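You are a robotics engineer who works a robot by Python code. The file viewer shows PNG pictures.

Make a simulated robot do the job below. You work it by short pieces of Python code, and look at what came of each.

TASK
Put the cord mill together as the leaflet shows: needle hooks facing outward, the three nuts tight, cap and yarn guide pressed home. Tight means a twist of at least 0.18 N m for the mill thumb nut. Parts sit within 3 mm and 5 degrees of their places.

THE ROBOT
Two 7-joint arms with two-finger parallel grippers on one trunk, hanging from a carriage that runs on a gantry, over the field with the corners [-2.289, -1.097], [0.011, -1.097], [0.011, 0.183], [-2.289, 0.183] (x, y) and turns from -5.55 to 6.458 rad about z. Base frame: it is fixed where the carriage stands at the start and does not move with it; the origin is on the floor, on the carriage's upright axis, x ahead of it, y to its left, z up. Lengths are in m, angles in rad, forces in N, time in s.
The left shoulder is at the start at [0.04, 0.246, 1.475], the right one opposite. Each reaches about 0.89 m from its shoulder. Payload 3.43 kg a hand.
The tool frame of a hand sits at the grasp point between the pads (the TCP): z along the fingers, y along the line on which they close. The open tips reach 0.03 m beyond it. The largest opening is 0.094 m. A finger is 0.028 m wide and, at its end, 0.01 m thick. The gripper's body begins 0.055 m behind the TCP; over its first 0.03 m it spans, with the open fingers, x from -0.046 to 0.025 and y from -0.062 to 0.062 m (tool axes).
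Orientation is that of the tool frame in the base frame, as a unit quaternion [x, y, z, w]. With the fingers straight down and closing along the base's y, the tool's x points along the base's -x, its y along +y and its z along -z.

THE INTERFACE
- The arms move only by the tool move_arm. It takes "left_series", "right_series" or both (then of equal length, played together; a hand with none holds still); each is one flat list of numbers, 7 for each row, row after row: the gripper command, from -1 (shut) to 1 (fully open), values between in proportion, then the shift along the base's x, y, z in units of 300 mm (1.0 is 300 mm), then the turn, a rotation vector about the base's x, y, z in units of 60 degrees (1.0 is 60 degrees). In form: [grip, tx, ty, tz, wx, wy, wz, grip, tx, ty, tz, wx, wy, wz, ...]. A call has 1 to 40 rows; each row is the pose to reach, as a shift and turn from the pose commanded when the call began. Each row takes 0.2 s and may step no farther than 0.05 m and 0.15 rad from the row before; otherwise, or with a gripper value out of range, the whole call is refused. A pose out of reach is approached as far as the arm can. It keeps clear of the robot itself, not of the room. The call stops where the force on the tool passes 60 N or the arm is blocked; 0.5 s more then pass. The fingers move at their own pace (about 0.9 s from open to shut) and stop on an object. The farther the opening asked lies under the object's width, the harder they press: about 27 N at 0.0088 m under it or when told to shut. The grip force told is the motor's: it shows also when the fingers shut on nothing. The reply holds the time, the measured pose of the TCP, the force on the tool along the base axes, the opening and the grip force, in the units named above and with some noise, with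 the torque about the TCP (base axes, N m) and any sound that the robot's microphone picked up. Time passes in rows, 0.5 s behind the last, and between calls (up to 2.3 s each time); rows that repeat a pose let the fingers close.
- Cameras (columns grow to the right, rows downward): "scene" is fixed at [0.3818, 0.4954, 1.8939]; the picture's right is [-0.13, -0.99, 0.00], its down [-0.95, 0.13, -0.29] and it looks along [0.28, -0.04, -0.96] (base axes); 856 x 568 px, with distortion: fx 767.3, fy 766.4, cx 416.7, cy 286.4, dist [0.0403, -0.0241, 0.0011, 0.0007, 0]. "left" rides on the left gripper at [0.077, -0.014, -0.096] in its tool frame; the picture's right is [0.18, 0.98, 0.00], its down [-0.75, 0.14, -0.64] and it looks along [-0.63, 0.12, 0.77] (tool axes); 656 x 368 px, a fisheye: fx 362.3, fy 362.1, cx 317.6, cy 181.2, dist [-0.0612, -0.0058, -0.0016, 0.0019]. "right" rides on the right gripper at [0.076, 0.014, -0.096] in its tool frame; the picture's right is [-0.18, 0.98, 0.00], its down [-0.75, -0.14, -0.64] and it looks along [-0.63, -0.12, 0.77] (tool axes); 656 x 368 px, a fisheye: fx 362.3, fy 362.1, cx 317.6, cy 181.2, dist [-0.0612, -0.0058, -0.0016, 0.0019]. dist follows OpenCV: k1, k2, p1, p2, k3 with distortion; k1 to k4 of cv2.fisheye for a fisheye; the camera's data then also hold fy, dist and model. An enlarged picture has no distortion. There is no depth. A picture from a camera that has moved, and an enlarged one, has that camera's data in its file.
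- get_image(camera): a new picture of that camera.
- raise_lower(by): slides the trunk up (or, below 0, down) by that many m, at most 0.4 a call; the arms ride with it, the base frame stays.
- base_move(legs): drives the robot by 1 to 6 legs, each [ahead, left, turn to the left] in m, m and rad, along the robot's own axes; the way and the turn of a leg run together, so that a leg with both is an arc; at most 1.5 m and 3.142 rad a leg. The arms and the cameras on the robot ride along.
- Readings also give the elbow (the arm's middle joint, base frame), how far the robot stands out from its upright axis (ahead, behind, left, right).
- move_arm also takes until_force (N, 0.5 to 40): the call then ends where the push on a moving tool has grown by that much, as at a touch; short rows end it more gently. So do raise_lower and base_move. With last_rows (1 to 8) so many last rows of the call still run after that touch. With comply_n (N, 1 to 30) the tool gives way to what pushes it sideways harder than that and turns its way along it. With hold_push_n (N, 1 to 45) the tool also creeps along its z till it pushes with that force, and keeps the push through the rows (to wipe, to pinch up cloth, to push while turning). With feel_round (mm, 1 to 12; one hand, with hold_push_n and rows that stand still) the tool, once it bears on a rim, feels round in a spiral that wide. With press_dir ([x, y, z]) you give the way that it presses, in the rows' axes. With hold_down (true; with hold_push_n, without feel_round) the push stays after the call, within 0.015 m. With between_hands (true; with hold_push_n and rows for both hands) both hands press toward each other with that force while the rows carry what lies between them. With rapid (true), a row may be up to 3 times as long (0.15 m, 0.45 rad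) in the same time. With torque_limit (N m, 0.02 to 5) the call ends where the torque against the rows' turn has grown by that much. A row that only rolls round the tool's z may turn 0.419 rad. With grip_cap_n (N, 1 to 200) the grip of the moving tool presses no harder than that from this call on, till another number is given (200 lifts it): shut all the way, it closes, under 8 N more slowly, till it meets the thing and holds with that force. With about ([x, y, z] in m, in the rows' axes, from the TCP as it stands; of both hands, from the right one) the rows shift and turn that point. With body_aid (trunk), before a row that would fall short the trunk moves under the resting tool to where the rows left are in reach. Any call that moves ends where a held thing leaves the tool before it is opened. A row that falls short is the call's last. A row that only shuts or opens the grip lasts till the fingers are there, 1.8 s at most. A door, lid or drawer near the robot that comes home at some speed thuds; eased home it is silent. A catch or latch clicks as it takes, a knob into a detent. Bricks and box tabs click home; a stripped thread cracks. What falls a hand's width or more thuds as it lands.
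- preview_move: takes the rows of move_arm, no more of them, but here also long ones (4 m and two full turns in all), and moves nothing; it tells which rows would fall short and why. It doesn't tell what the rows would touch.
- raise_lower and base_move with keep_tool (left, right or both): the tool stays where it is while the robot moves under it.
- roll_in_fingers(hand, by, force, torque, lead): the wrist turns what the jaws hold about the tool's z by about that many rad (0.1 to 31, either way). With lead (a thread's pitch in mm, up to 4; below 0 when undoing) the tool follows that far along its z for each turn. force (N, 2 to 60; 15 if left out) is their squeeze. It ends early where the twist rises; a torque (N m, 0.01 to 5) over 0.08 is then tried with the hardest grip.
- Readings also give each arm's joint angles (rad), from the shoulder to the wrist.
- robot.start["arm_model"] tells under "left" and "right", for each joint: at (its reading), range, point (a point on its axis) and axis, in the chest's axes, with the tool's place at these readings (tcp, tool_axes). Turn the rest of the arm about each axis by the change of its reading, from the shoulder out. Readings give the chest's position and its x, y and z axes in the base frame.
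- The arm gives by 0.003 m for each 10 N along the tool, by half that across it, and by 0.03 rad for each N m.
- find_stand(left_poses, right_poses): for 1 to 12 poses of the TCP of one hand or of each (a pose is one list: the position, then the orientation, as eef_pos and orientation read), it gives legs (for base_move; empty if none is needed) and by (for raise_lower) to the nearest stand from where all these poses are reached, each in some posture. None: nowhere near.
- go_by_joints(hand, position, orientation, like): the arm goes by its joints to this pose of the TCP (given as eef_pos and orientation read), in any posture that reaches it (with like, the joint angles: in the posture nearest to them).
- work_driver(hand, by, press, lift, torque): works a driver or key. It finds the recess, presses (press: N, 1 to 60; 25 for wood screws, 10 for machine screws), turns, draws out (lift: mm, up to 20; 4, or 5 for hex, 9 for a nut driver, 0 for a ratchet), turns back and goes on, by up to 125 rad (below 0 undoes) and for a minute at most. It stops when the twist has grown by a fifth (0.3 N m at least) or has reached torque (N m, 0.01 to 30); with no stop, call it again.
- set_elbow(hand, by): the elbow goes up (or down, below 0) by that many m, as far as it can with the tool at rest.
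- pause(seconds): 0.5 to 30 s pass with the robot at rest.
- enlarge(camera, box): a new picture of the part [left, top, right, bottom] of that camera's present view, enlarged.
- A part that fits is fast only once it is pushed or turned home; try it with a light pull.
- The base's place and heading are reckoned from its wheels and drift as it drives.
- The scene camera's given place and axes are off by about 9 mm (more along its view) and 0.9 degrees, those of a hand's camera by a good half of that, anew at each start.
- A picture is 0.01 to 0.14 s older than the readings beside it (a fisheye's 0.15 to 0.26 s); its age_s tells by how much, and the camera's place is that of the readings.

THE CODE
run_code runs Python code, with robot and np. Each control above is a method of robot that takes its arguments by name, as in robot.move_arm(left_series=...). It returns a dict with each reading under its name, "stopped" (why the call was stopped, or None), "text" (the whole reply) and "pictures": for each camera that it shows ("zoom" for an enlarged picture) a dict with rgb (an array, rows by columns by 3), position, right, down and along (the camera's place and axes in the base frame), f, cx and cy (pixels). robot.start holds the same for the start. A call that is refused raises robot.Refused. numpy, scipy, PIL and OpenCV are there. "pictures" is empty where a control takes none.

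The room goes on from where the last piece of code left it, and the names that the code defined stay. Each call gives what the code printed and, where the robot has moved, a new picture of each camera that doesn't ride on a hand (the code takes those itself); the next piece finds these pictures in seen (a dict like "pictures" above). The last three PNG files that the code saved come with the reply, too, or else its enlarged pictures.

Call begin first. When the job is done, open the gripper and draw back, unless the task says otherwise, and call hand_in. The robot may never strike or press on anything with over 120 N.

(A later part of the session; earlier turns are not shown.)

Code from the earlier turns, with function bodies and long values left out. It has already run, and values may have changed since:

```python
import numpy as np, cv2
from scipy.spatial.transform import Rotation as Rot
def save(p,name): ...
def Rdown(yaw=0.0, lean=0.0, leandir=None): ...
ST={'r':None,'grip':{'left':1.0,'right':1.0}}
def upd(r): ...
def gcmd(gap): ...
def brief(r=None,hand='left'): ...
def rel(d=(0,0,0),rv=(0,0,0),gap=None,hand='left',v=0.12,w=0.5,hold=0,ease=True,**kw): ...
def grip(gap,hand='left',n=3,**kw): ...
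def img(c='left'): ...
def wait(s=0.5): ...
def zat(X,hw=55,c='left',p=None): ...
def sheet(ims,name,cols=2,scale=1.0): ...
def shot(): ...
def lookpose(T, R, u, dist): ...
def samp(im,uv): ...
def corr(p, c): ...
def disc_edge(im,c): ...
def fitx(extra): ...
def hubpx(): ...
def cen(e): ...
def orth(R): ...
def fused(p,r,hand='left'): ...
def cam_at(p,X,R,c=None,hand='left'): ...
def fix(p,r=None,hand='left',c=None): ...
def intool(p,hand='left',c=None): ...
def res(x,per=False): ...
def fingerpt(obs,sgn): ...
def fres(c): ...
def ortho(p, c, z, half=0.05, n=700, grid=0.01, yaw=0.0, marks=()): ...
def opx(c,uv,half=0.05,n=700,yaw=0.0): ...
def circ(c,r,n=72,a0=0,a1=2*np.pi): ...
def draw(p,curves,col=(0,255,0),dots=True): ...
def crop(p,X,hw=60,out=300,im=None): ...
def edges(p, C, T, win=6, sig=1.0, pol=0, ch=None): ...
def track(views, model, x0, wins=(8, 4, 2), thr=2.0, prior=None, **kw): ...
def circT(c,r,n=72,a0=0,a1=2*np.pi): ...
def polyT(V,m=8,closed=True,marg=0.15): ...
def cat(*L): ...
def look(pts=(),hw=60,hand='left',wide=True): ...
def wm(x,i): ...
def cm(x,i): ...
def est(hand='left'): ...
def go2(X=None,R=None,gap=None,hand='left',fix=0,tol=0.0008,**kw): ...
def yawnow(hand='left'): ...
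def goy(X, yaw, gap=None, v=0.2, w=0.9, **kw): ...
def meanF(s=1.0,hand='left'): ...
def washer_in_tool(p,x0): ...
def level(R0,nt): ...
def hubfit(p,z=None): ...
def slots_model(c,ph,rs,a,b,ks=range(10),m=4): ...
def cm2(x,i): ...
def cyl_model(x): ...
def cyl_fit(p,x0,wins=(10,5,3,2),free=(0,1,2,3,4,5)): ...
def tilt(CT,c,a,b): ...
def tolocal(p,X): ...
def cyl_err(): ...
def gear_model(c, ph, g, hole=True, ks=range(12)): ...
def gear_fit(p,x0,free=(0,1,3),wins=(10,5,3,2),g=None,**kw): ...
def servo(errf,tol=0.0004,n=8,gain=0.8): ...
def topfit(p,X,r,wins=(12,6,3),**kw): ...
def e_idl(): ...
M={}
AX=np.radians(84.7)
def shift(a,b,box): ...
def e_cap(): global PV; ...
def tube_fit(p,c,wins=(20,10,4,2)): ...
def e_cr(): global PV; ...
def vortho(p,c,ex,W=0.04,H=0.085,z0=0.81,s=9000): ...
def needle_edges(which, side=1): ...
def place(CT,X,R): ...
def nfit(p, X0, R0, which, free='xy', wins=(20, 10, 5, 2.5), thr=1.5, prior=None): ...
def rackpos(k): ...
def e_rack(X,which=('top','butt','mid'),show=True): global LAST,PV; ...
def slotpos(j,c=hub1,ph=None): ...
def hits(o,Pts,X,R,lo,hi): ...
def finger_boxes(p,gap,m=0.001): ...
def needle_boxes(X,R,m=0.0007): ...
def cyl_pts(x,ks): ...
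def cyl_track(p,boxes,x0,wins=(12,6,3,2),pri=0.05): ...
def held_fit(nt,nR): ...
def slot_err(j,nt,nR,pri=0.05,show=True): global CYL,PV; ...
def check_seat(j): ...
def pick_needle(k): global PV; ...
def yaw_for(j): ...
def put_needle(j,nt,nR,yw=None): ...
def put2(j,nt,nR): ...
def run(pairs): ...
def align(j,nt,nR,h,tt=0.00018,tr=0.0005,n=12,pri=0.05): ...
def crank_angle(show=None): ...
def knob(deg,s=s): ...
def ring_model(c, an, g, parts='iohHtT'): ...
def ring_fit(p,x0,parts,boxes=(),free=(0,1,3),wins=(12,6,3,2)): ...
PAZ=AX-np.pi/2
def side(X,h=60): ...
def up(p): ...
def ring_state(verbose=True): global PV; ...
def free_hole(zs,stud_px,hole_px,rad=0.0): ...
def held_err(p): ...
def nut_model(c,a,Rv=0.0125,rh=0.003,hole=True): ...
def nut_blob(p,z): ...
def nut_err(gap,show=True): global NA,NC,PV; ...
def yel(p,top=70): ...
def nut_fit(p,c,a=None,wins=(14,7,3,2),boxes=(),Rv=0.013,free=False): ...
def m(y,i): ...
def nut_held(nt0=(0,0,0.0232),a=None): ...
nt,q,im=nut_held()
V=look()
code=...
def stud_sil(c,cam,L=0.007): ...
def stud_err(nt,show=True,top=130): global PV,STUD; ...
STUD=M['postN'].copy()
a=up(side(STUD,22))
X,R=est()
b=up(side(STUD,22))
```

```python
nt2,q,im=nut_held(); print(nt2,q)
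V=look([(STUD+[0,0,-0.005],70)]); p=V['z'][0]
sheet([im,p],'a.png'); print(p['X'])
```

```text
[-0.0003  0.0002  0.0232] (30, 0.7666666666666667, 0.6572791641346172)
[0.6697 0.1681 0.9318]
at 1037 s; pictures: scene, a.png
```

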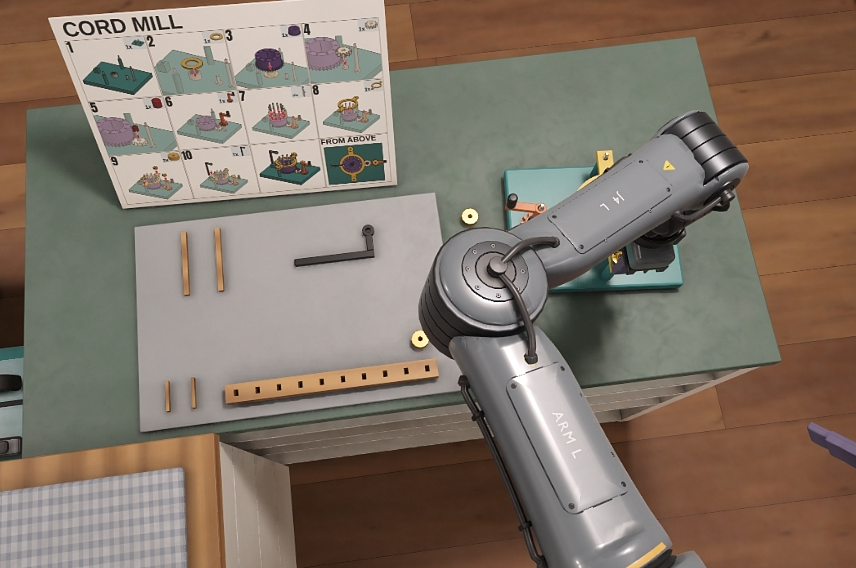

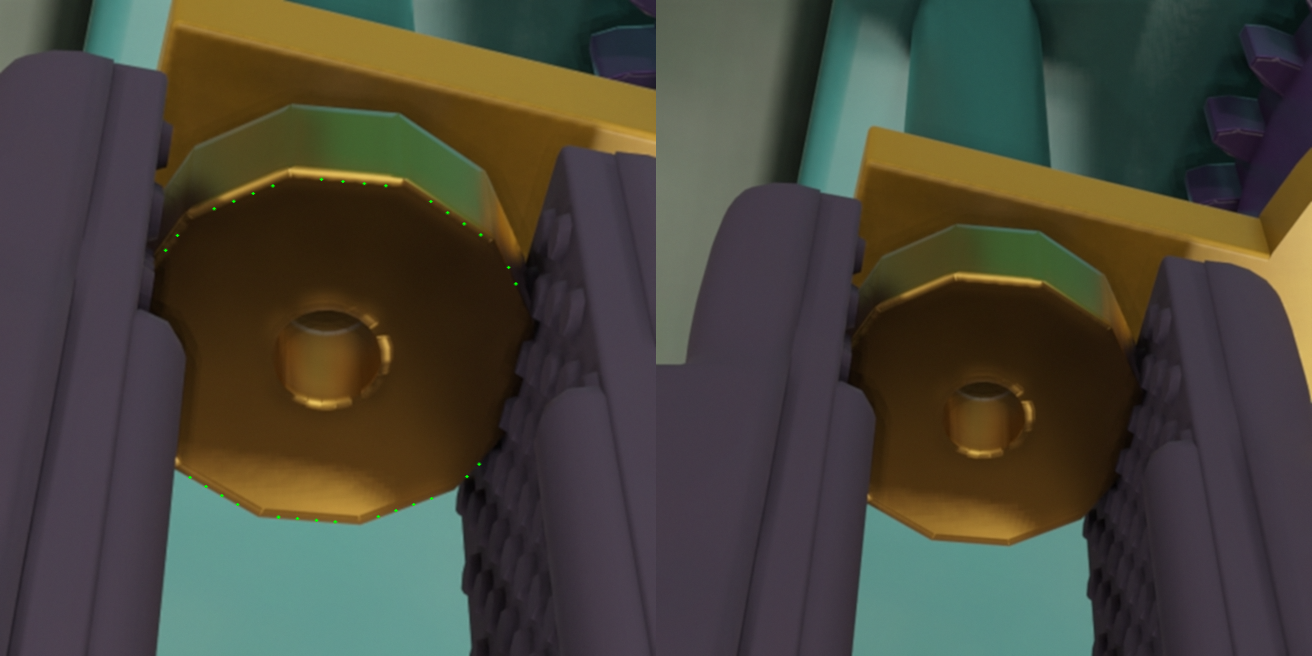

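```python
r=upd(robot.raise_lower(by=0.036)); print(brief())
nt2,q,im=nut_held(); print(nt2,q)
V=look([(STUD+[0,0,-0.003],25),(STUD+[0.005,0,-0.012],45)],wide=False); p=V['z'][0]; cam=np.array(p['position'])
x,q=track([yel(p,130)],lambda y,i:stud_sil([y[0],y[1],STUD[2]],cam),STUD[:2],wins=(30,15,8,4),thr=3); print(x,q,p['X'])
PA=V['z'][1]; SA=np.r_[x,STUD[2]]
sheet([im,ortho(PA,SA,0.8865,half=0.03,n=656,grid=0.005,yaw=PAZ if abs(PAZ)<1 else np.radians(PAZ))],'a.png')
```

```text
t1038.0 X[0.6697 0.1678 0.9674] yaw-91.5 z[ 0.007 -0.002 -1.   ] F[-0.1, 0.3, -1.3] T[0.02, 0.03, -0.01] gap0.0235 gf27.0 q[ 1.29  1.22 -1.55  1.56 -1.32 -0.1   1.14] el[0.54 0.41 1.31] ch1.3467 | stops so far: 2
[-0.0003  0.0002  0.0232] (30, 0.5333333333333333, 0.8823827175669046)
[0.6701 0.1672] (31, 0.8709677419354839, 0.30251870499712574) [0.6701 0.1678 0.9675]
at 1039 s; pictures: scene, a.png
```

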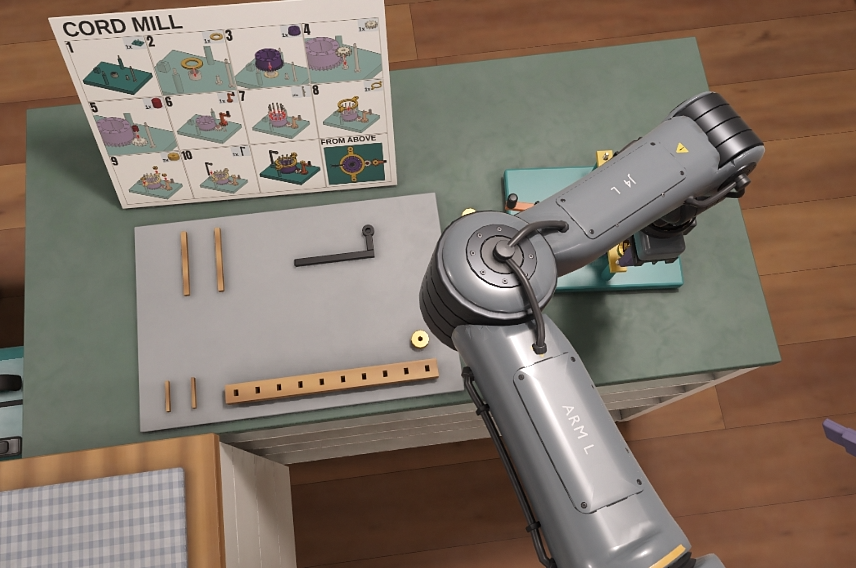

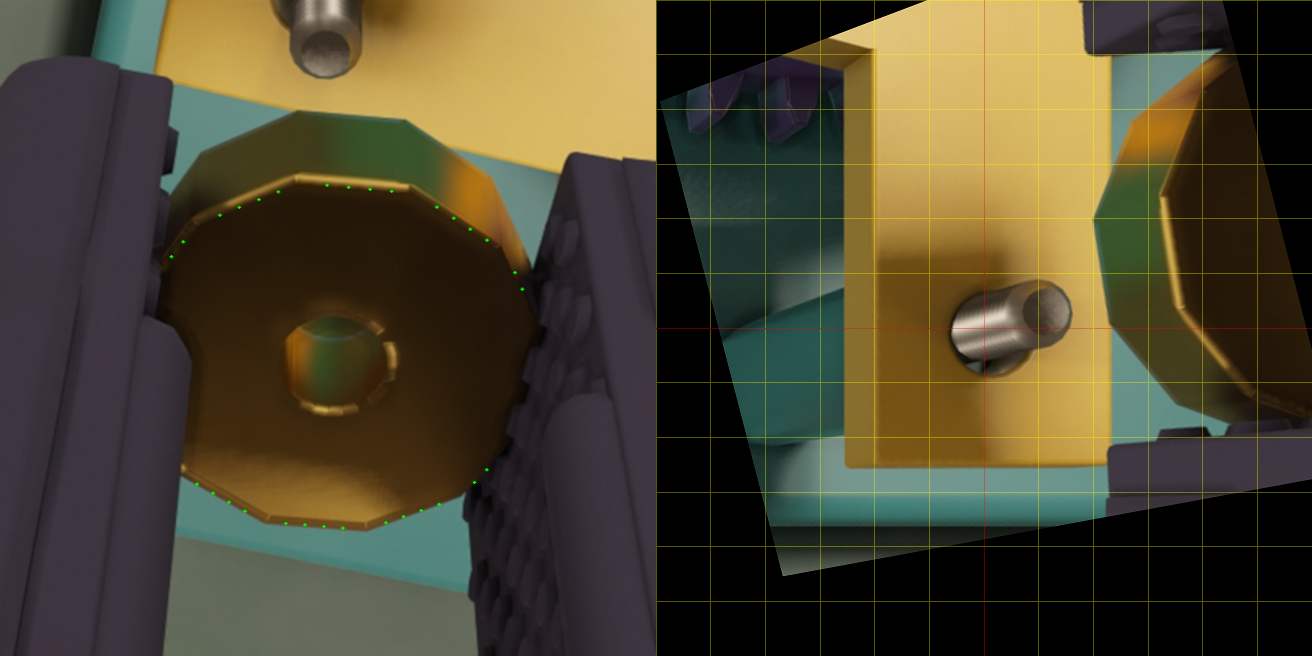

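```python
code='''
def nut6(nt0=(0,0,0.0232),da=0.0,wins=(14,8,4,3)):
    X,R=est(); V=look([(X+R@np.array(nt0)+[0,0,-0.003],55)],wide=False); p=V['z'][0]; cam=np.array(p['position'])
    c0=p['X']+p['R']@np.array(nt0); a0=np.arctan2(p['R'][1,1],p['R'][0,1])+np.pi/12+da
    C,T=nut_model([0,0,0],a0,0.01335,hole=False); n=np.c_[T[:,1],-T[:,0],0*T[:,0]]; d=cam-c0; d[2]=0; d/=np.linalg.norm(d); s=n@d
    Ci,Ti=nut_model([0,0,0],a0,0.01275,hole=False)
    CC=np.vstack([C[s<0.0]-[0,0,0.0004],C[s>0.45]-[0,0,0.0096],C[s>0.45]-[0,0,0.0006],Ci[s>0.45]]); TT=np.vstack([T[s<0.0],T[s>0.45],T[s>0.45],Ti[s>0.45]])
    vis=np.ones(len(CC),bool)
    for b in finger_boxes(p,ST['r']['left_finger_gap'],m=0.0008): vis&=~hits(cam,CC+c0,*b)
    k=len(CC)-2*(s>0.45).sum(); v1=vis.copy(); v1[k:]=False
    def mk(v): return lambda y,i: place((CC[v],TT[v]),c0+np.r_[y[:2],y[5]],Rot.from_rotvec(y[2:5]).as_matrix())
    y,q=track([p],mk(v1),np.zeros(6),wins=wins,thr=1.0,prior=np.array([1,1,0.001,0.001,1,0.0001]))
    y,q=track([p],mk(vis),y,wins=(4,3,2),thr=1.0,prior=np.array([1,1,0.1,0.1,1,0.0005]))
    return tolocal(p,c0+np.r_[y[:2],y[5]]),y[2:5],q,draw(p,[mk(vis)(y,0)[0]])
'''
exec(code); open('h20.py','a').write(code)
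nt2,rv,q,im=nut6(da=0.07); print(nt2,np.degrees(rv),q); save(im,'a.png')
```

```text
[-0.0003  0.0001  0.0233] [-0.6868 -0.5084  1.6765] (42, 0.8541666666666666, 0.2685733949459581)
at 1039 s; pictures: scene, a.png
```

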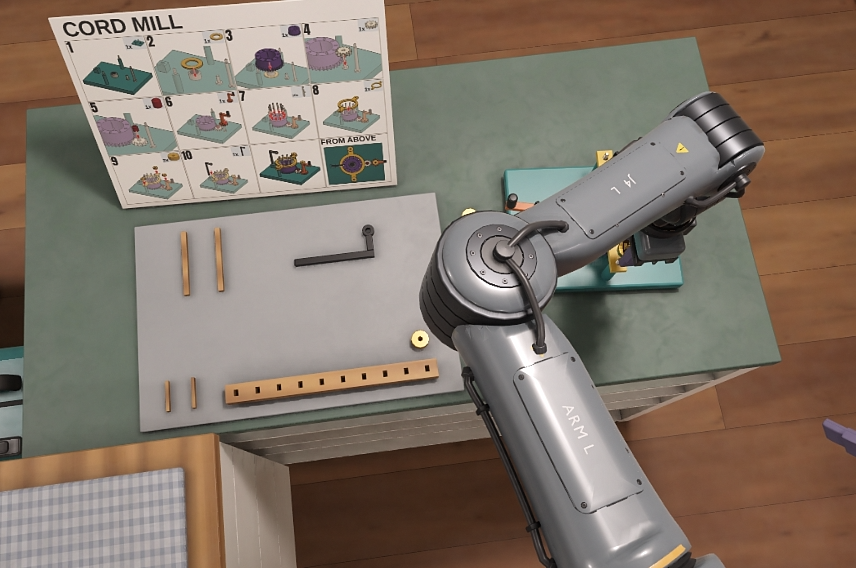

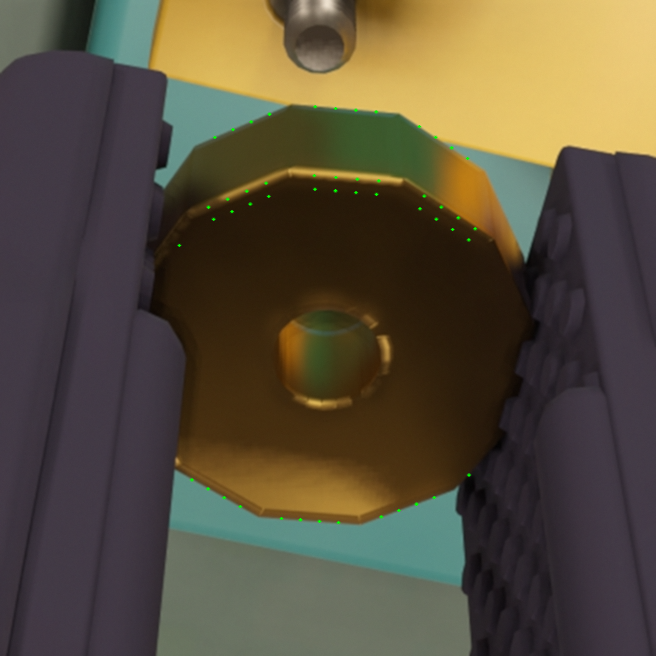

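```python
r=rel([0,0,0.03]); 
r=goy([0.672,0.352,0.995],-0.27); r=go2([0.672,0.352,0.85],Rdown(-0.27),v=0.1,fix=1); print(brief())
r=upd(robot.raise_lower(by=0.8355-est()[0][2],until_force=4)); print(brief())
r=upd(robot.raise_lower(by=-0.004,until_force=3)); print(brief(),est()[0])
r=grip(0.034,n=4)
X,R=est(); NC=np.r_[X[:2],0.8098]; NA=np.arctan2(R[1,1],R[0,1])+np.pi/12+0.1
r=upd(robot.raise_lower(by=0.018))
e=nut_err(0.034); save(PV,'a.png')
```

```text
t1045.7 X[0.6712 0.3502 0.8484] yaw-15.5 z[ 0.001  0.006 -1.   ] F[-0.3, 0.2, -0.6] T[0.03, -0.01, -0.02] gap0.0235 gf27.0 q[ 0.94  1.45 -1.65  1.46 -0.87 -0.    2.16] el[0.51 0.49 1.3 ] ch1.3467 | left joints allow a turn about the tool's z of: [5.236, -0.873] / stops so far: 2
t1047.3 X[0.6719 0.3511 0.8378] yaw-15.5 z[ 0.001  0.006 -1.   ] F[0.5, 0.5, 0.2] T[0.0, -0.02, -0.03] gap0.0235 gf27.2 q[ 0.95  1.45 -1.66  1.47 -0.87 -0.    2.16] el[0.51 0.49 1.29] ch1.332 | stops so far: 2
t1048.5 X[0.671  0.3503 0.8323] yaw-15.4 z[ 0.001  0.006 -1.   ] F[0.4, -0.8, -0.8] T[0.0, 0.02, 0.0] gap0.0235 gf27.0 q[ 0.92  1.45 -1.63  1.46 -0.87 -0.01  2.16] el[0.5  0.49 1.29] ch1.3308 STOP:the force on the tool changed by as much as was asked; the commanded pose is now the measured one | stops so far: 2 / stopped: the force on the tool changed by as much as was asked; the commanded pose is now the measured one [0.6715 0.3506 0.8326]
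  nut [0.6713 0.3516 0.8098] 95.5 (44, 0.7272727272727273, 0.5828160849386921) err tool [-0.74 -0.11 -0.  ] tilt [0.001 0.008] z 0.8508
at 1052 s; pictures: scene, a.png
```

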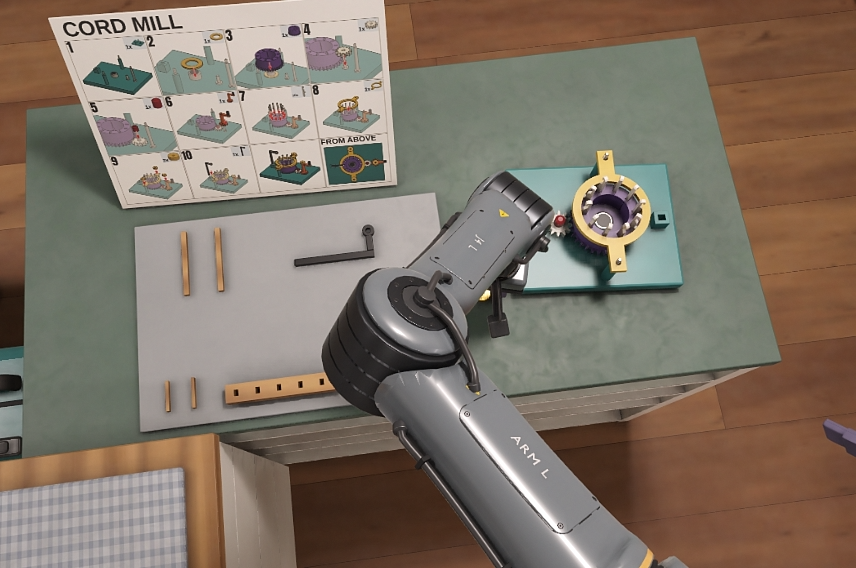

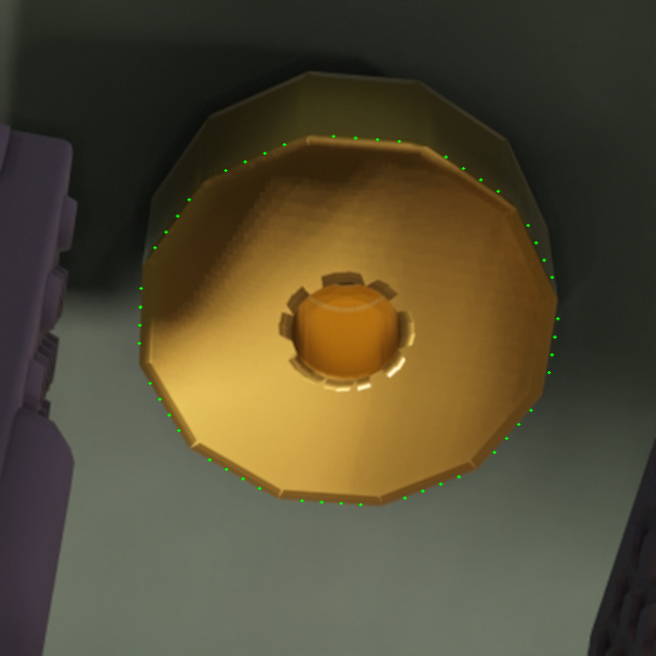

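```python
X,R=est(); rv=np.cross(R[:,2],[0,0,-1]); r=rel([0,0,-0.008],rv,hold=1)
print(servo(lambda: nut_err(0.034),tol=0.00035))
r=upd(robot.raise_lower(by=0.8316-est()[0][2],until_force=4)); print(brief())
e=nut_err(0.034); zg=est()[0][2]; print(zg)
```

```text
nut [0.6715 0.3517 0.8098] 95.4 (41, 0.7560975609756098, 0.5632695073516389) err tool [-0.58 -0.14  0.  ] tilt [-0.    -0.003] z 0.8433
  nut [0.6716 0.3518 0.8098] 95.4 (40, 0.8, 0.4459160628023654) err tool [-0.15  0.99 -0.  ] tilt [-0.    -0.002] z 0.8428
  nut [0.6714 0.3508 0.8098] 95.6 (40, 0.8, 0.4114207690261693) err tool [ 0.71 -0.32  0.  ] tilt [ 0.    -0.003] z 0.8426
  nut [0.6714 0.3506 0.8098] 95.0 (40, 0.65, 0.5510749912747421) err tool [ 0.69 -0.45  0.  ] tilt [ 0.    -0.003] z 0.8426
  nut [0.6719 0.3515 0.8098] 95.3 (38, 0.7105263157894737, 0.4244161461357897) err tool [-0.2   0.66 -0.  ] tilt [-0.001 -0.003] z 0.8425
  nut [0.6712 0.3511 0.8098] 95.3 (48, 0.7708333333333334, 0.526274411118632) err tool [-0.99 -0.37  0.  ] tilt [-0.001 -0.003] z 0.8435
  nut [0.6718 0.3507 0.8098] 95.2 (48, 0.625, 0.53226369483123) err tool [ 0.44  0.6  -0.  ] tilt [-0.    -0.002] z 0.8431
  nut [0.6708 0.3507 0.8098] 95.2 (42, 0.6428571428571429, 0.7469049141365257) err tool [ 0.66 -0.49  0.  ] tilt [-0.    -0.004] z 0.8424
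False
t1062.0 X[0.6695 0.3505 0.8333] yaw-15.4 z[-0.001 -0.004 -1.   ] F[-0.1, 0.9, -0.2] T[-0.01, -0.03, 0.0] gap0.0345 gf0.1 q[ 0.9   1.44 -1.62  1.44 -0.84  0.    2.15] el[0.51 0.49 1.29] ch1.3392 | stops so far: 2
  nut [0.6707 0.3512 0.8098] 94.8 (46, 0.5869565217391305, 0.6111865768990838) err tool [-0.38  0.8  -0.  ] tilt [-0.    -0.003] z 0.8331
0.8331047910194649
at 1063 s; pictures: scene, 2329_zoom.png, 2333_zoom.png, 2339_zoom.png
```

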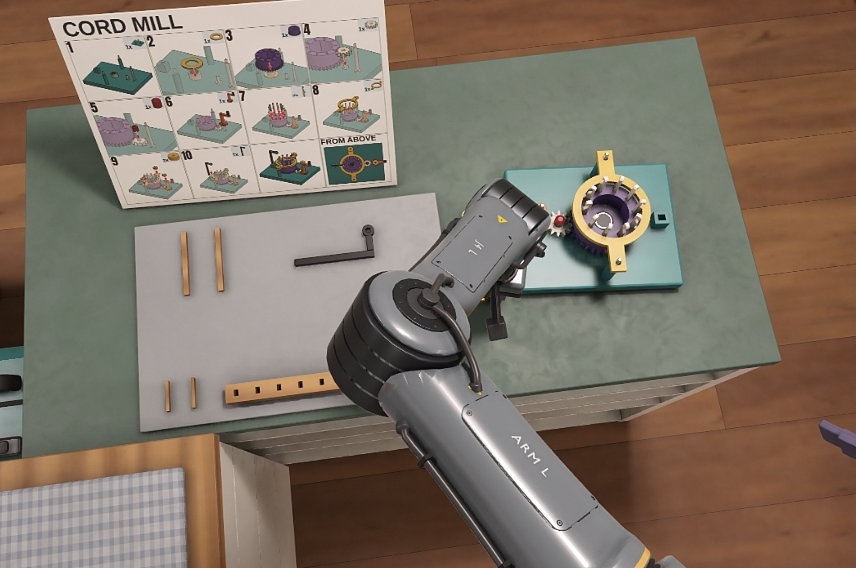

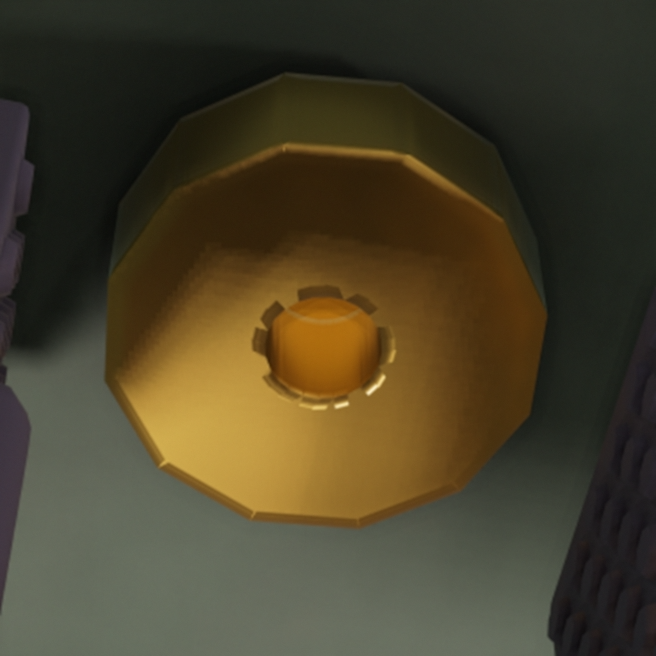

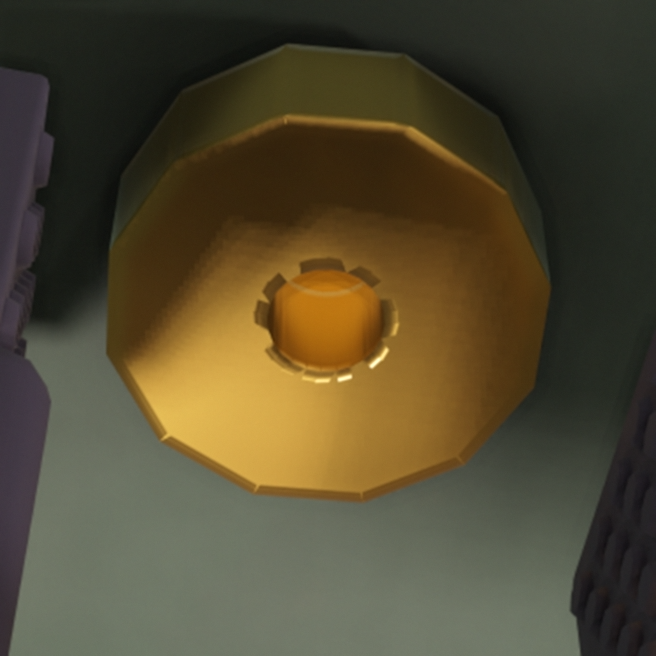

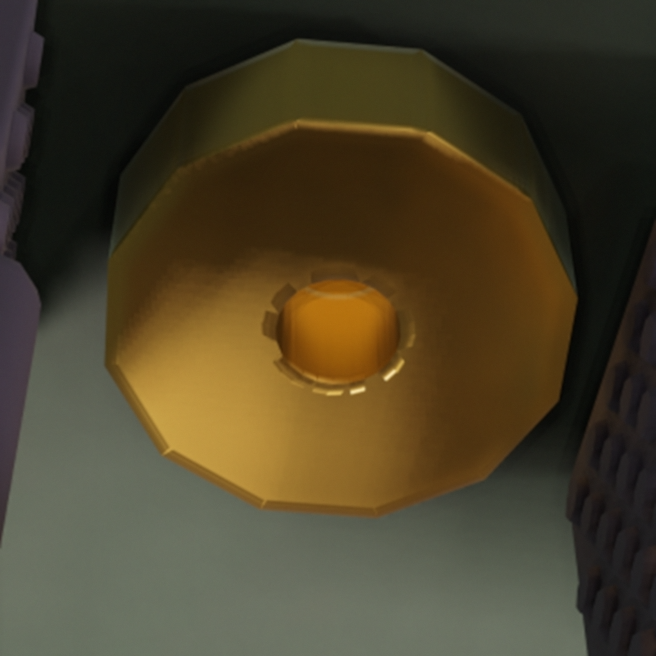

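```python
r=upd(robot.raise_lower(by=-0.0013)); zg=est()[0][2]; print(zg)
r=grip(0.029,n=2); r=grip(0.0,n=4); print(brief()); zg=est()[0][2]; print(zg)
r=upd(robot.raise_lower(by=0.02))
nt,rv,q,im=nut6((0,0,zg-0.8098),da=0.1); print(nt,np.degrees(rv),q)
r=rel([0,0,0.995-est()[0][2]],v=0.12)
r=goy([SA[0],SA[1],0.995],-1.6)
r=go2([SA[0],SA[1],0.967],Rdown(-1.6),v=0.05,fix=2); print(brief())
nt2,rv,q,im2=nut6(nt,da=0.1); print(nt2,np.degrees(rv),q)
sheet([im,im2],'a.png')
```

```text
0.8317855846149163
t1066.0 X[0.6708 0.3503 0.8312] yaw-15.4 z[-0.001 -0.004 -1.   ] F[0.5, 0.0, -0.4] T[0.02, 0.04, 0.01] gap0.0236 gf27.0 q[ 0.89  1.43 -1.62  1.44 -0.84  0.    2.15] el[0.51 0.49 1.29] ch1.3392 | left joints allow a turn about the tool's z of: [5.236, -0.873] / stops so far: 2
0.8310816310337458
[-0.001   0.0002  0.0225] [-0.5592  0.3019 -0.1467] (37, 0.9302325581395349, 0.181765363898134)
t1074.4 X[0.6704 0.1667 0.9678] yaw-91.5 z[-0.001  0.007 -1.   ] F[-0.6, 0.6, -0.6] T[-0.01, -0.02, -0.01] gap0.0236 gf26.7 q[ 1.23  1.2  -1.48  1.52 -1.34 -0.11  1.12] el[0.54 0.41 1.3 ] ch1.3535 | left joints allow a turn about the tool's z of: [4.189, -1.92] / stops so far: 2
[-0.0012 -0.      0.0229] [ 0.4259 -1.3138  1.06  ] (41, 0.8936170212765957, 0.21766001181341332)
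at 1075 s; pictures: scene, a.png
```

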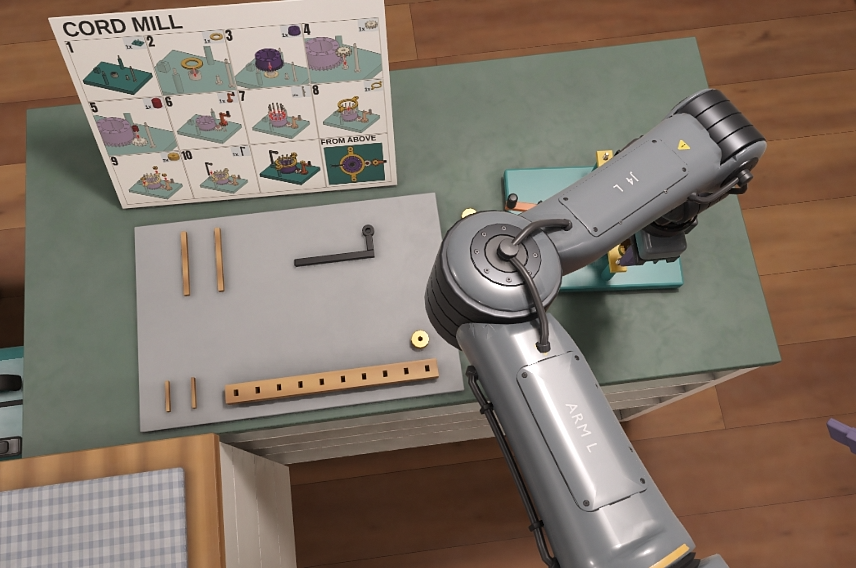

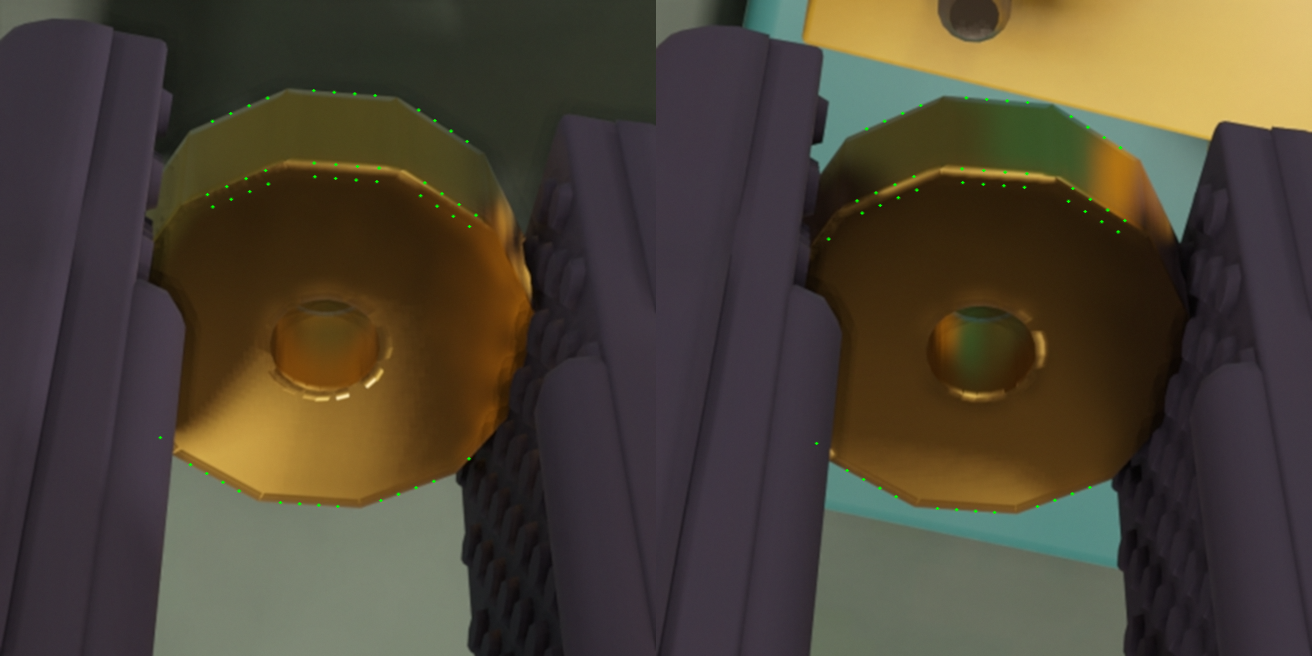

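```python
code='''
def tab_model(c,az,sd):
    # c: near outer corner of the tab's top; az: direction from the tab's end toward the hub; sd: +1 if the near side is to the left of az
    u=np.array([np.cos(az),np.sin(az),0]); v=np.array([-np.sin(az),np.cos(az),0])*sd; c=np.array(c); dz=np.array([0,0,-0.0076])
    return cat(polyT([c+dz,c+dz+u*0.034],14,False,0.08),polyT([c+dz,c],4,False,0.2),polyT([c,c-v*0.005],5,False,0.15))
def tab_fit(p,c,az,sd,wins=(30,15,8,4)):
    x,q=track([yel(p,90)],lambda y,i:tab_model([y[0],y[1],c[2]],az,sd),np.array(c[:2]),wins=wins,thr=3); c=np.r_[x,c[2]]
    return c,q
def tab_ref(az,sd):
    global STUD,TABC,TABD,PV
    u=np.array([np.cos(az),np.sin(az),0]); v=np.array([-np.sin(az),np.cos(az),0])*sd
    V=look([(STUD+[0,0,-0.003],25),(STUD+v*0.01+[0,0,-0.015],50)],wide=False); p=V['z'][0]; cam=np.array(p['position'])
    x,q=track([yel(p,130)],lambda y,i:stud_sil([y[0],y[1],STUD[2]],cam),STUD[:2],wins=(30,15,8,4),thr=3); STUD=np.r_[x,STUD[2]]
    p=V['z'][1]; TABC,q2=tab_fit(p,STUD-u*0.0123+v*0.0105+[0,0,-0.012],az,sd); TABD=STUD-TABC
    PV=draw(p,[stud_sil(STUD,cam)[0],tab_model(TABC,az,sd)[0]]); print('ref',STUD,q,q2,'stud from corner',(TABD@u*1000).round(2),(TABD@v*1000).round(2))
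def tab_err(nt,az,sd,show=True):
    global TABC,PV
    u=np.array([np.cos(az),np.sin(az),0])
    V=look([(TABC+u*0.012+[0,0,-0.003],60)],wide=False); p=V['z'][0]
    c,q=tab_fit(p,TABC,az,sd); PV=draw(p,[tab_model(c,az,sd)[0]])
    if q[1]>0.6: TABC=c
    b=p['X']+p['R']@(nt+[0,0,0.01]); e=c+TABD-b; h=-e[2]; e[2]=0
    if show: print('  stud',c+TABD,q[0],round(q[1],2),'err',(e*1000).round(2),'above %.4f'%h,'tilt',p['R'][:2,2].round(3))
    return e
'''
exec(code); open('h20.py','a').write(code)
print(PAZ,AX)
nt=np.array([-0.0005,0.0001,0.0217]); STUD=SA.copy(); az=AX-np.pi/2
tab_ref(az,1); a=PV
r=upd(robot.raise_lower(by=-0.033,until_force=4)); e=tab_err(nt,az,1); sheet([a,PV],'a.png')
```

```text
-0.09250245035569948 1.478293876439197
ref [0.6693 0.1675 0.8981] (31, 0.8064516129032258, 0.4461428341365529) (23, 0.9565217391304348, 0.34130209350105045) stud from corner 12.71 -9.93
  stud [0.6704 0.1672 0.8981] 23 0.91 err [-0.46  0.63  0.  ] above 0.0055 tilt [0.    0.008]
at 1079 s; pictures: scene, a.png
```

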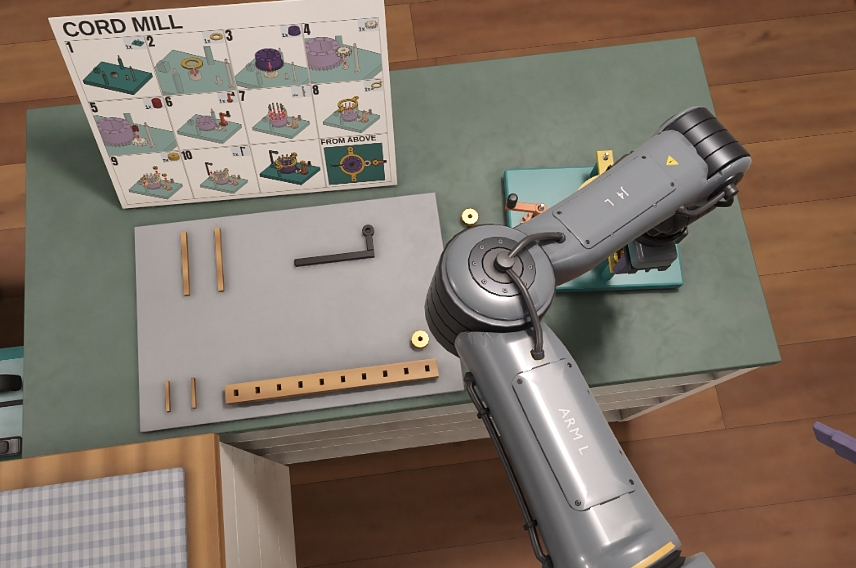

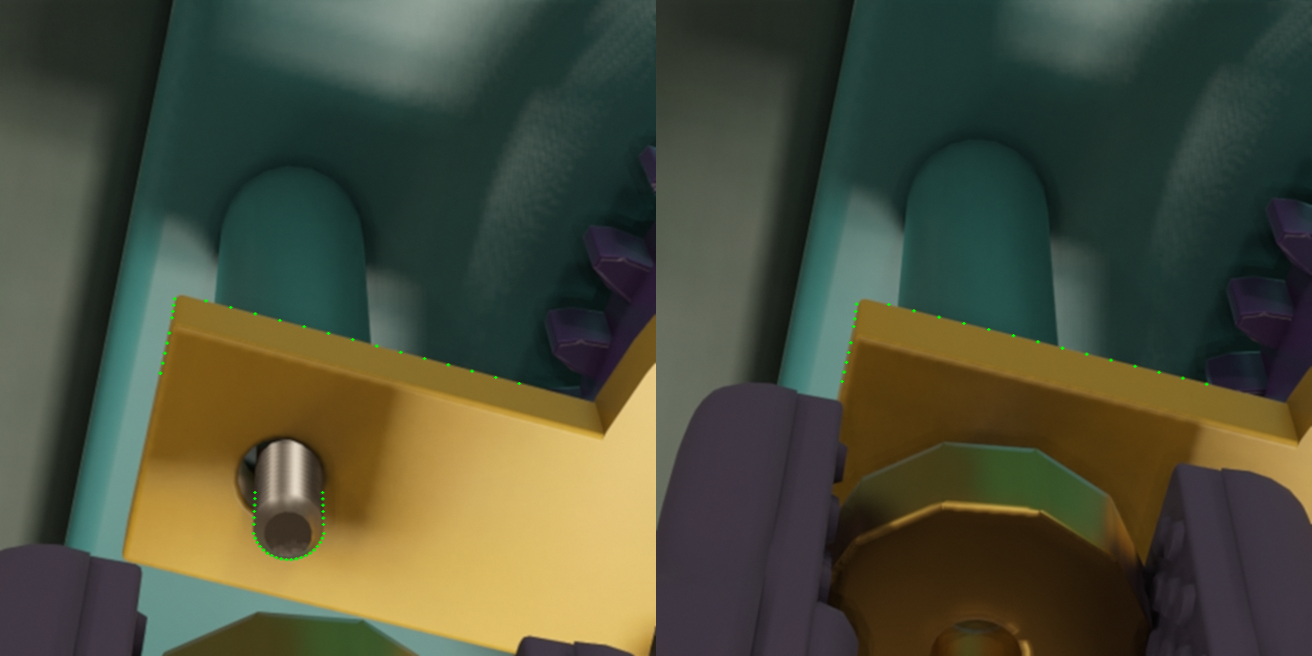

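```python
ok=servo(lambda: tab_err(nt,az,1),tol=0.00045,n=10,gain=0.5); print(ok)
F0=meanF(1.5)[0]; print(F0)
if ok:
    h=est()[0][2]-0.0317-STUD[2]
    r=upd(robot.raise_lower(by=-(h-0.0015))); 
    for i in range(10):
        F=meanF(1.0)[0]-F0; z=est()[0][2]-0.0317; print('bottom %.4f'%z,'chest',ST['r']['chest position'][2],F.round(1))
        if F[2]>2.0 or z<0.894: break
        r=upd(robot.raise_lower(by=-0.001))
e=tab_err(nt,az,1); nt2,rv,q,im=nut6(nt,da=0.1); sheet([im,up(side(STUD,22))],'a.png')
```

```text
stud [0.6704 0.1672 0.8981] 23 0.91 err [-0.47  0.62  0.  ] above 0.0055 tilt [0.    0.008]
  stud [0.6704 0.1672 0.8981] 23 0.91 err [-0.47  0.59  0.  ] above 0.0055 tilt [0.    0.008]
  stud [0.6704 0.1672 0.8981] 23 0.87 err [-0.48  0.62  0.  ] above 0.0055 tilt [0.    0.008]
  stud [0.6701 0.1676 0.8981] 23 0.91 err [-0.61  0.27  0.  ] above 0.0038 tilt [-0.001  0.008]
  stud [0.6689 0.1672 0.8981] 23 0.87 err [0.23 0.03 0.  ] above 0.0046 tilt [0.    0.006]
True
[-0.7 -0.2 -0.7]
bottom 0.8997 chest 1.3217 [0.3 0.5 0.7]
bottom 0.8987 chest 1.3217 [0.3 0.1 1.2]
bottom 0.8979 chest 1.3217 [ 0.3 -2.4  0.5]
bottom 0.8970 chest 1.3176 [ 0.  -2.6  0.8]
bottom 0.8960 chest 1.3176 [ 0.1 -1.4  1. ]
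bottom 0.8960 chest 1.3176 [ 0.8 -2.6  1.2]
bottom 0.8946 chest 1.3176 [ 0.9 -2.2  1.2]
bottom 0.8933 chest 1.3152 [ 0.8 -2.5  1.3]
  stud [0.6695 0.1674 0.8981] 23 0.78 err [-0.2   0.43  0.  ] above -0.0049 tilt [0.001 0.005]
at 1098 s; pictures: scene, a.png
```

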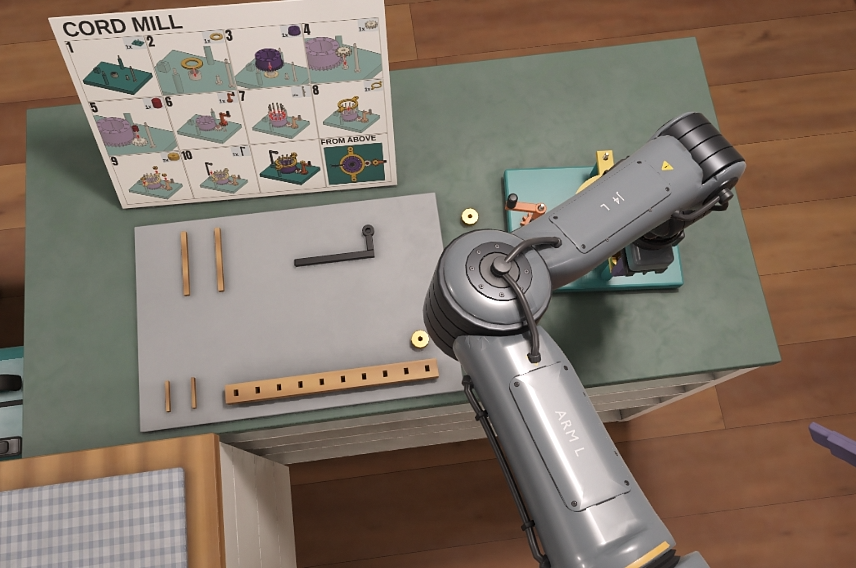

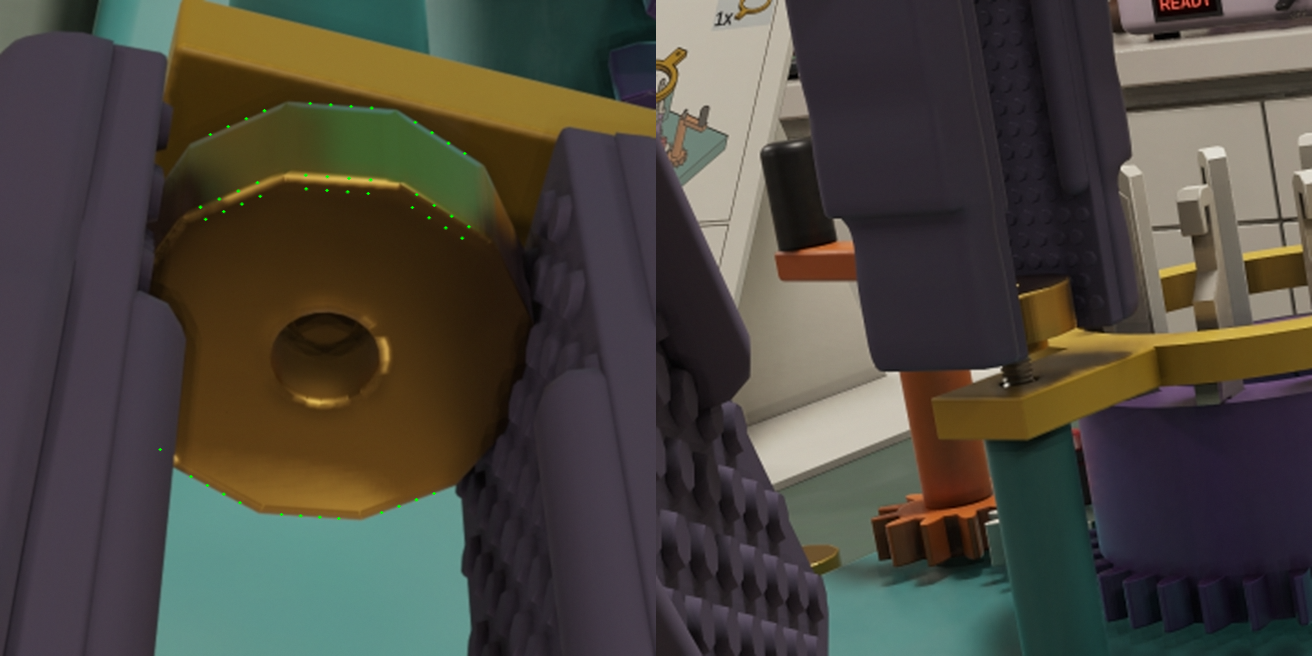

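```python
for i in range(8):
    r=upd(robot.raise_lower(by=-0.001))
    F=meanF(1.0)[0]-F0; z=est()[0][2]-0.0317; print('bottom %.4f'%z,'chest',ST['r']['chest position'][2],F.round(1),ST['r']['left_wrist_torque'])
    if F[2]>3.0 or z<0.886: break
print(ST['r']['text'][-400:])
nt2,rv,q,im=nut6(nt,da=0.1); sheet([im,up(side(STUD,22))],'a.png'); print(nt2,np.degrees(rv))
```

```text
bottom 0.8918 chest 1.3152 [ 0.1 -2.6  1.2] [-0.1, -0.02, -0.03]
bottom 0.8902 chest 1.3108 [ 1.  -2.3 -0.6] [-0.12, 0.02, 0.02]
bottom 0.8902 chest 1.3108 [ 1.4 -1.6  1.3] [-0.11, 0.03, 0.0]
bottom 0.8902 chest 1.3108 [-0.1 -1.6  3.9] [-0.09, 0.0, -0.03]
per_force: 0.0
right_joint angles: [0.993, 0.255, -1.332, 1.552, -0.873, -0.319, 1.08]
right_elbow: [0.0008, -0.2668, 1.1369]
trunk travel left (down, up): [-0.543, 0.238]
robot x, y, heading: [0.01, 0.1809, -0.842]
stands out: [0.524, 0.094, 0.616, 0.373]
chest position: [0.0105, 0.1778, 1.3108]
chest axes: [[0.6652, -0.7466, 0.0003], [0.7466, 0.6652, -0.0002], [0.0, 0.0003, 1.0]]
stops so far: 2
[-0.0011 -0.      0.0227] [ 0.2768 -1.1611  1.1159]
at 1106 s; pictures: scene, a.png
```

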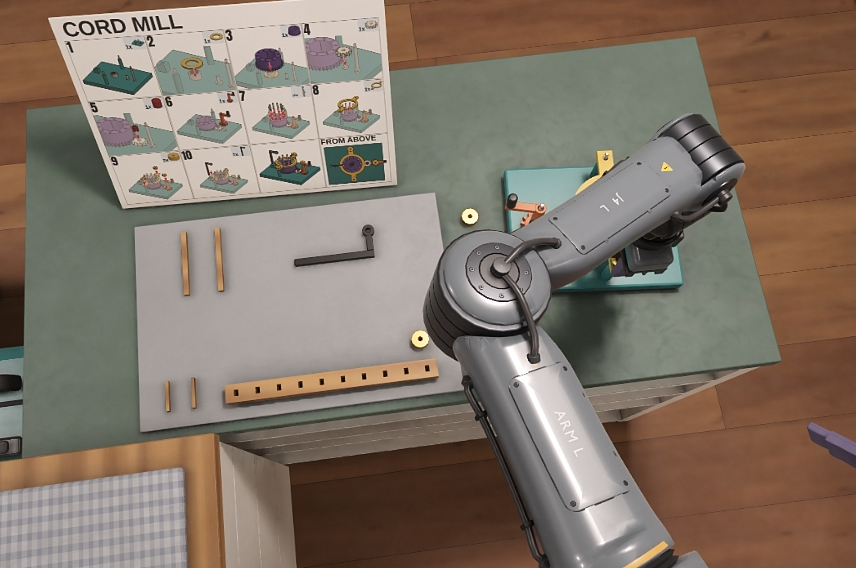

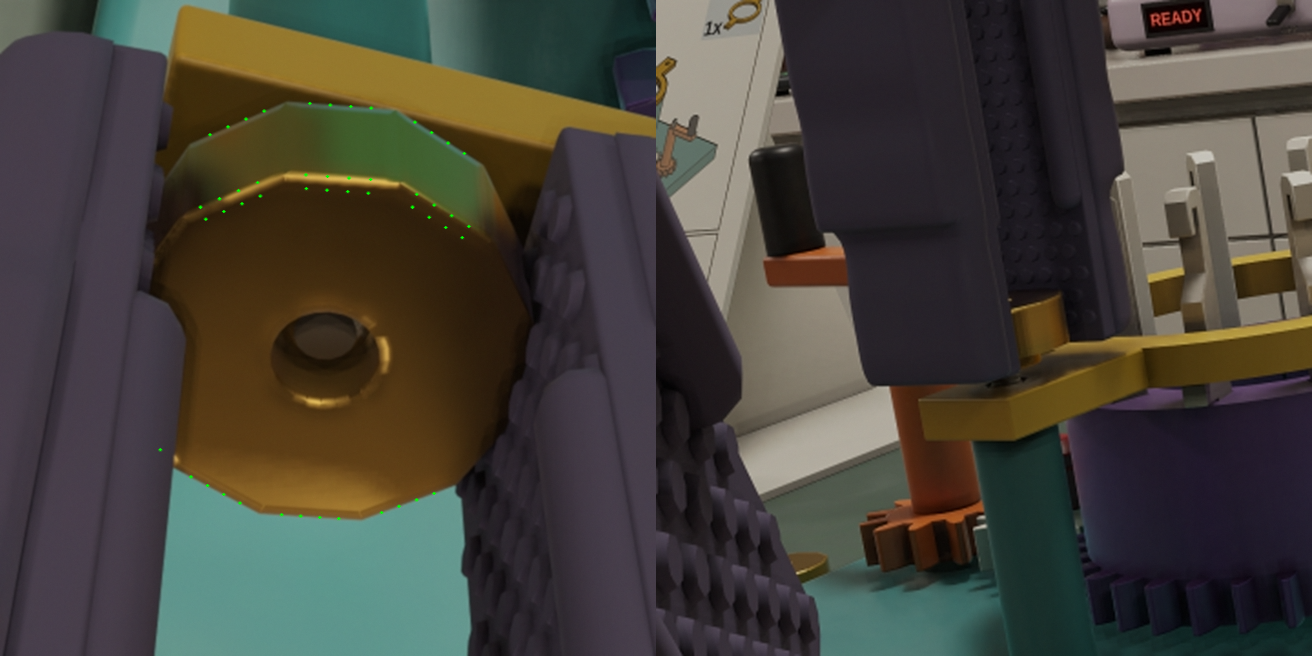

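```python
S3=img('scene')
r=upd(robot.roll_in_fingers(hand='left',by=6.28,force=15,torque=0.25,lead=1.0)); print(r['text'])
ST['grip']['left']=gcmd(r['left_finger_gap'])
X,R=est(); print(X)
V=look([(STUD,55)]); sheet([V['z'][0],up(side(STUD,22))],'a.png')
```

```text
clock: 1123.7
left_eef_pos: [0.6693, 0.1674, 0.921]
left_orientation: [-0.697, 0.718, 0.001, 0.004]
left_force: [0.8, 0.6, 0.6]
left_mean force: [-0.02, 0.01, 0.15]
left_wrist_torque: [0.0, -0.01, 0.01]
left_finger_gap: 0.0374
left_gripper_force: 0.1
left_joint angles: [1.103, 1.197, -1.321, 1.518, -1.377, -0.162, -2.042]
left_elbow: [0.5404, 0.4119, 1.2478]
right_eef_pos: [0.4203, -0.0714, 0.9417]
right_orientation: [-0.257, 0.899, 0.096, 0.341]
right_force: [0.0, 0.4, 0.3]
right_mean force: [-0.02, 0.12, 0.02]
right_wrist_torque: [-0.02, -0.05, -0.01]
right_finger_gap: 0.0939
right_gripper_force: 0.1
right_joint angles: [0.995, 0.255, -1.33, 1.553, -0.876, -0.321, 1.084]
right_elbow: [0.0019, -0.2639, 1.1339]
trunk travel left (down, up): [-0.544, 0.237]
robot x, y, heading: [0.01, 0.1809, -0.842]
stands out: [0.54, 0.094, 0.618, 0.373]
chest position: [0.0098, 0.1809, 1.3106]
chest axes: [[0.6652, -0.7466, 0.0], [0.7466, 0.6652, 0.0], [0.0, 0.0, 1.0]]
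stops so far: 2
fingers rolled: 6.283
strokes: 3
[0.6698 0.1677 0.9215]
at 1124 s; pictures: scene, a.png
```

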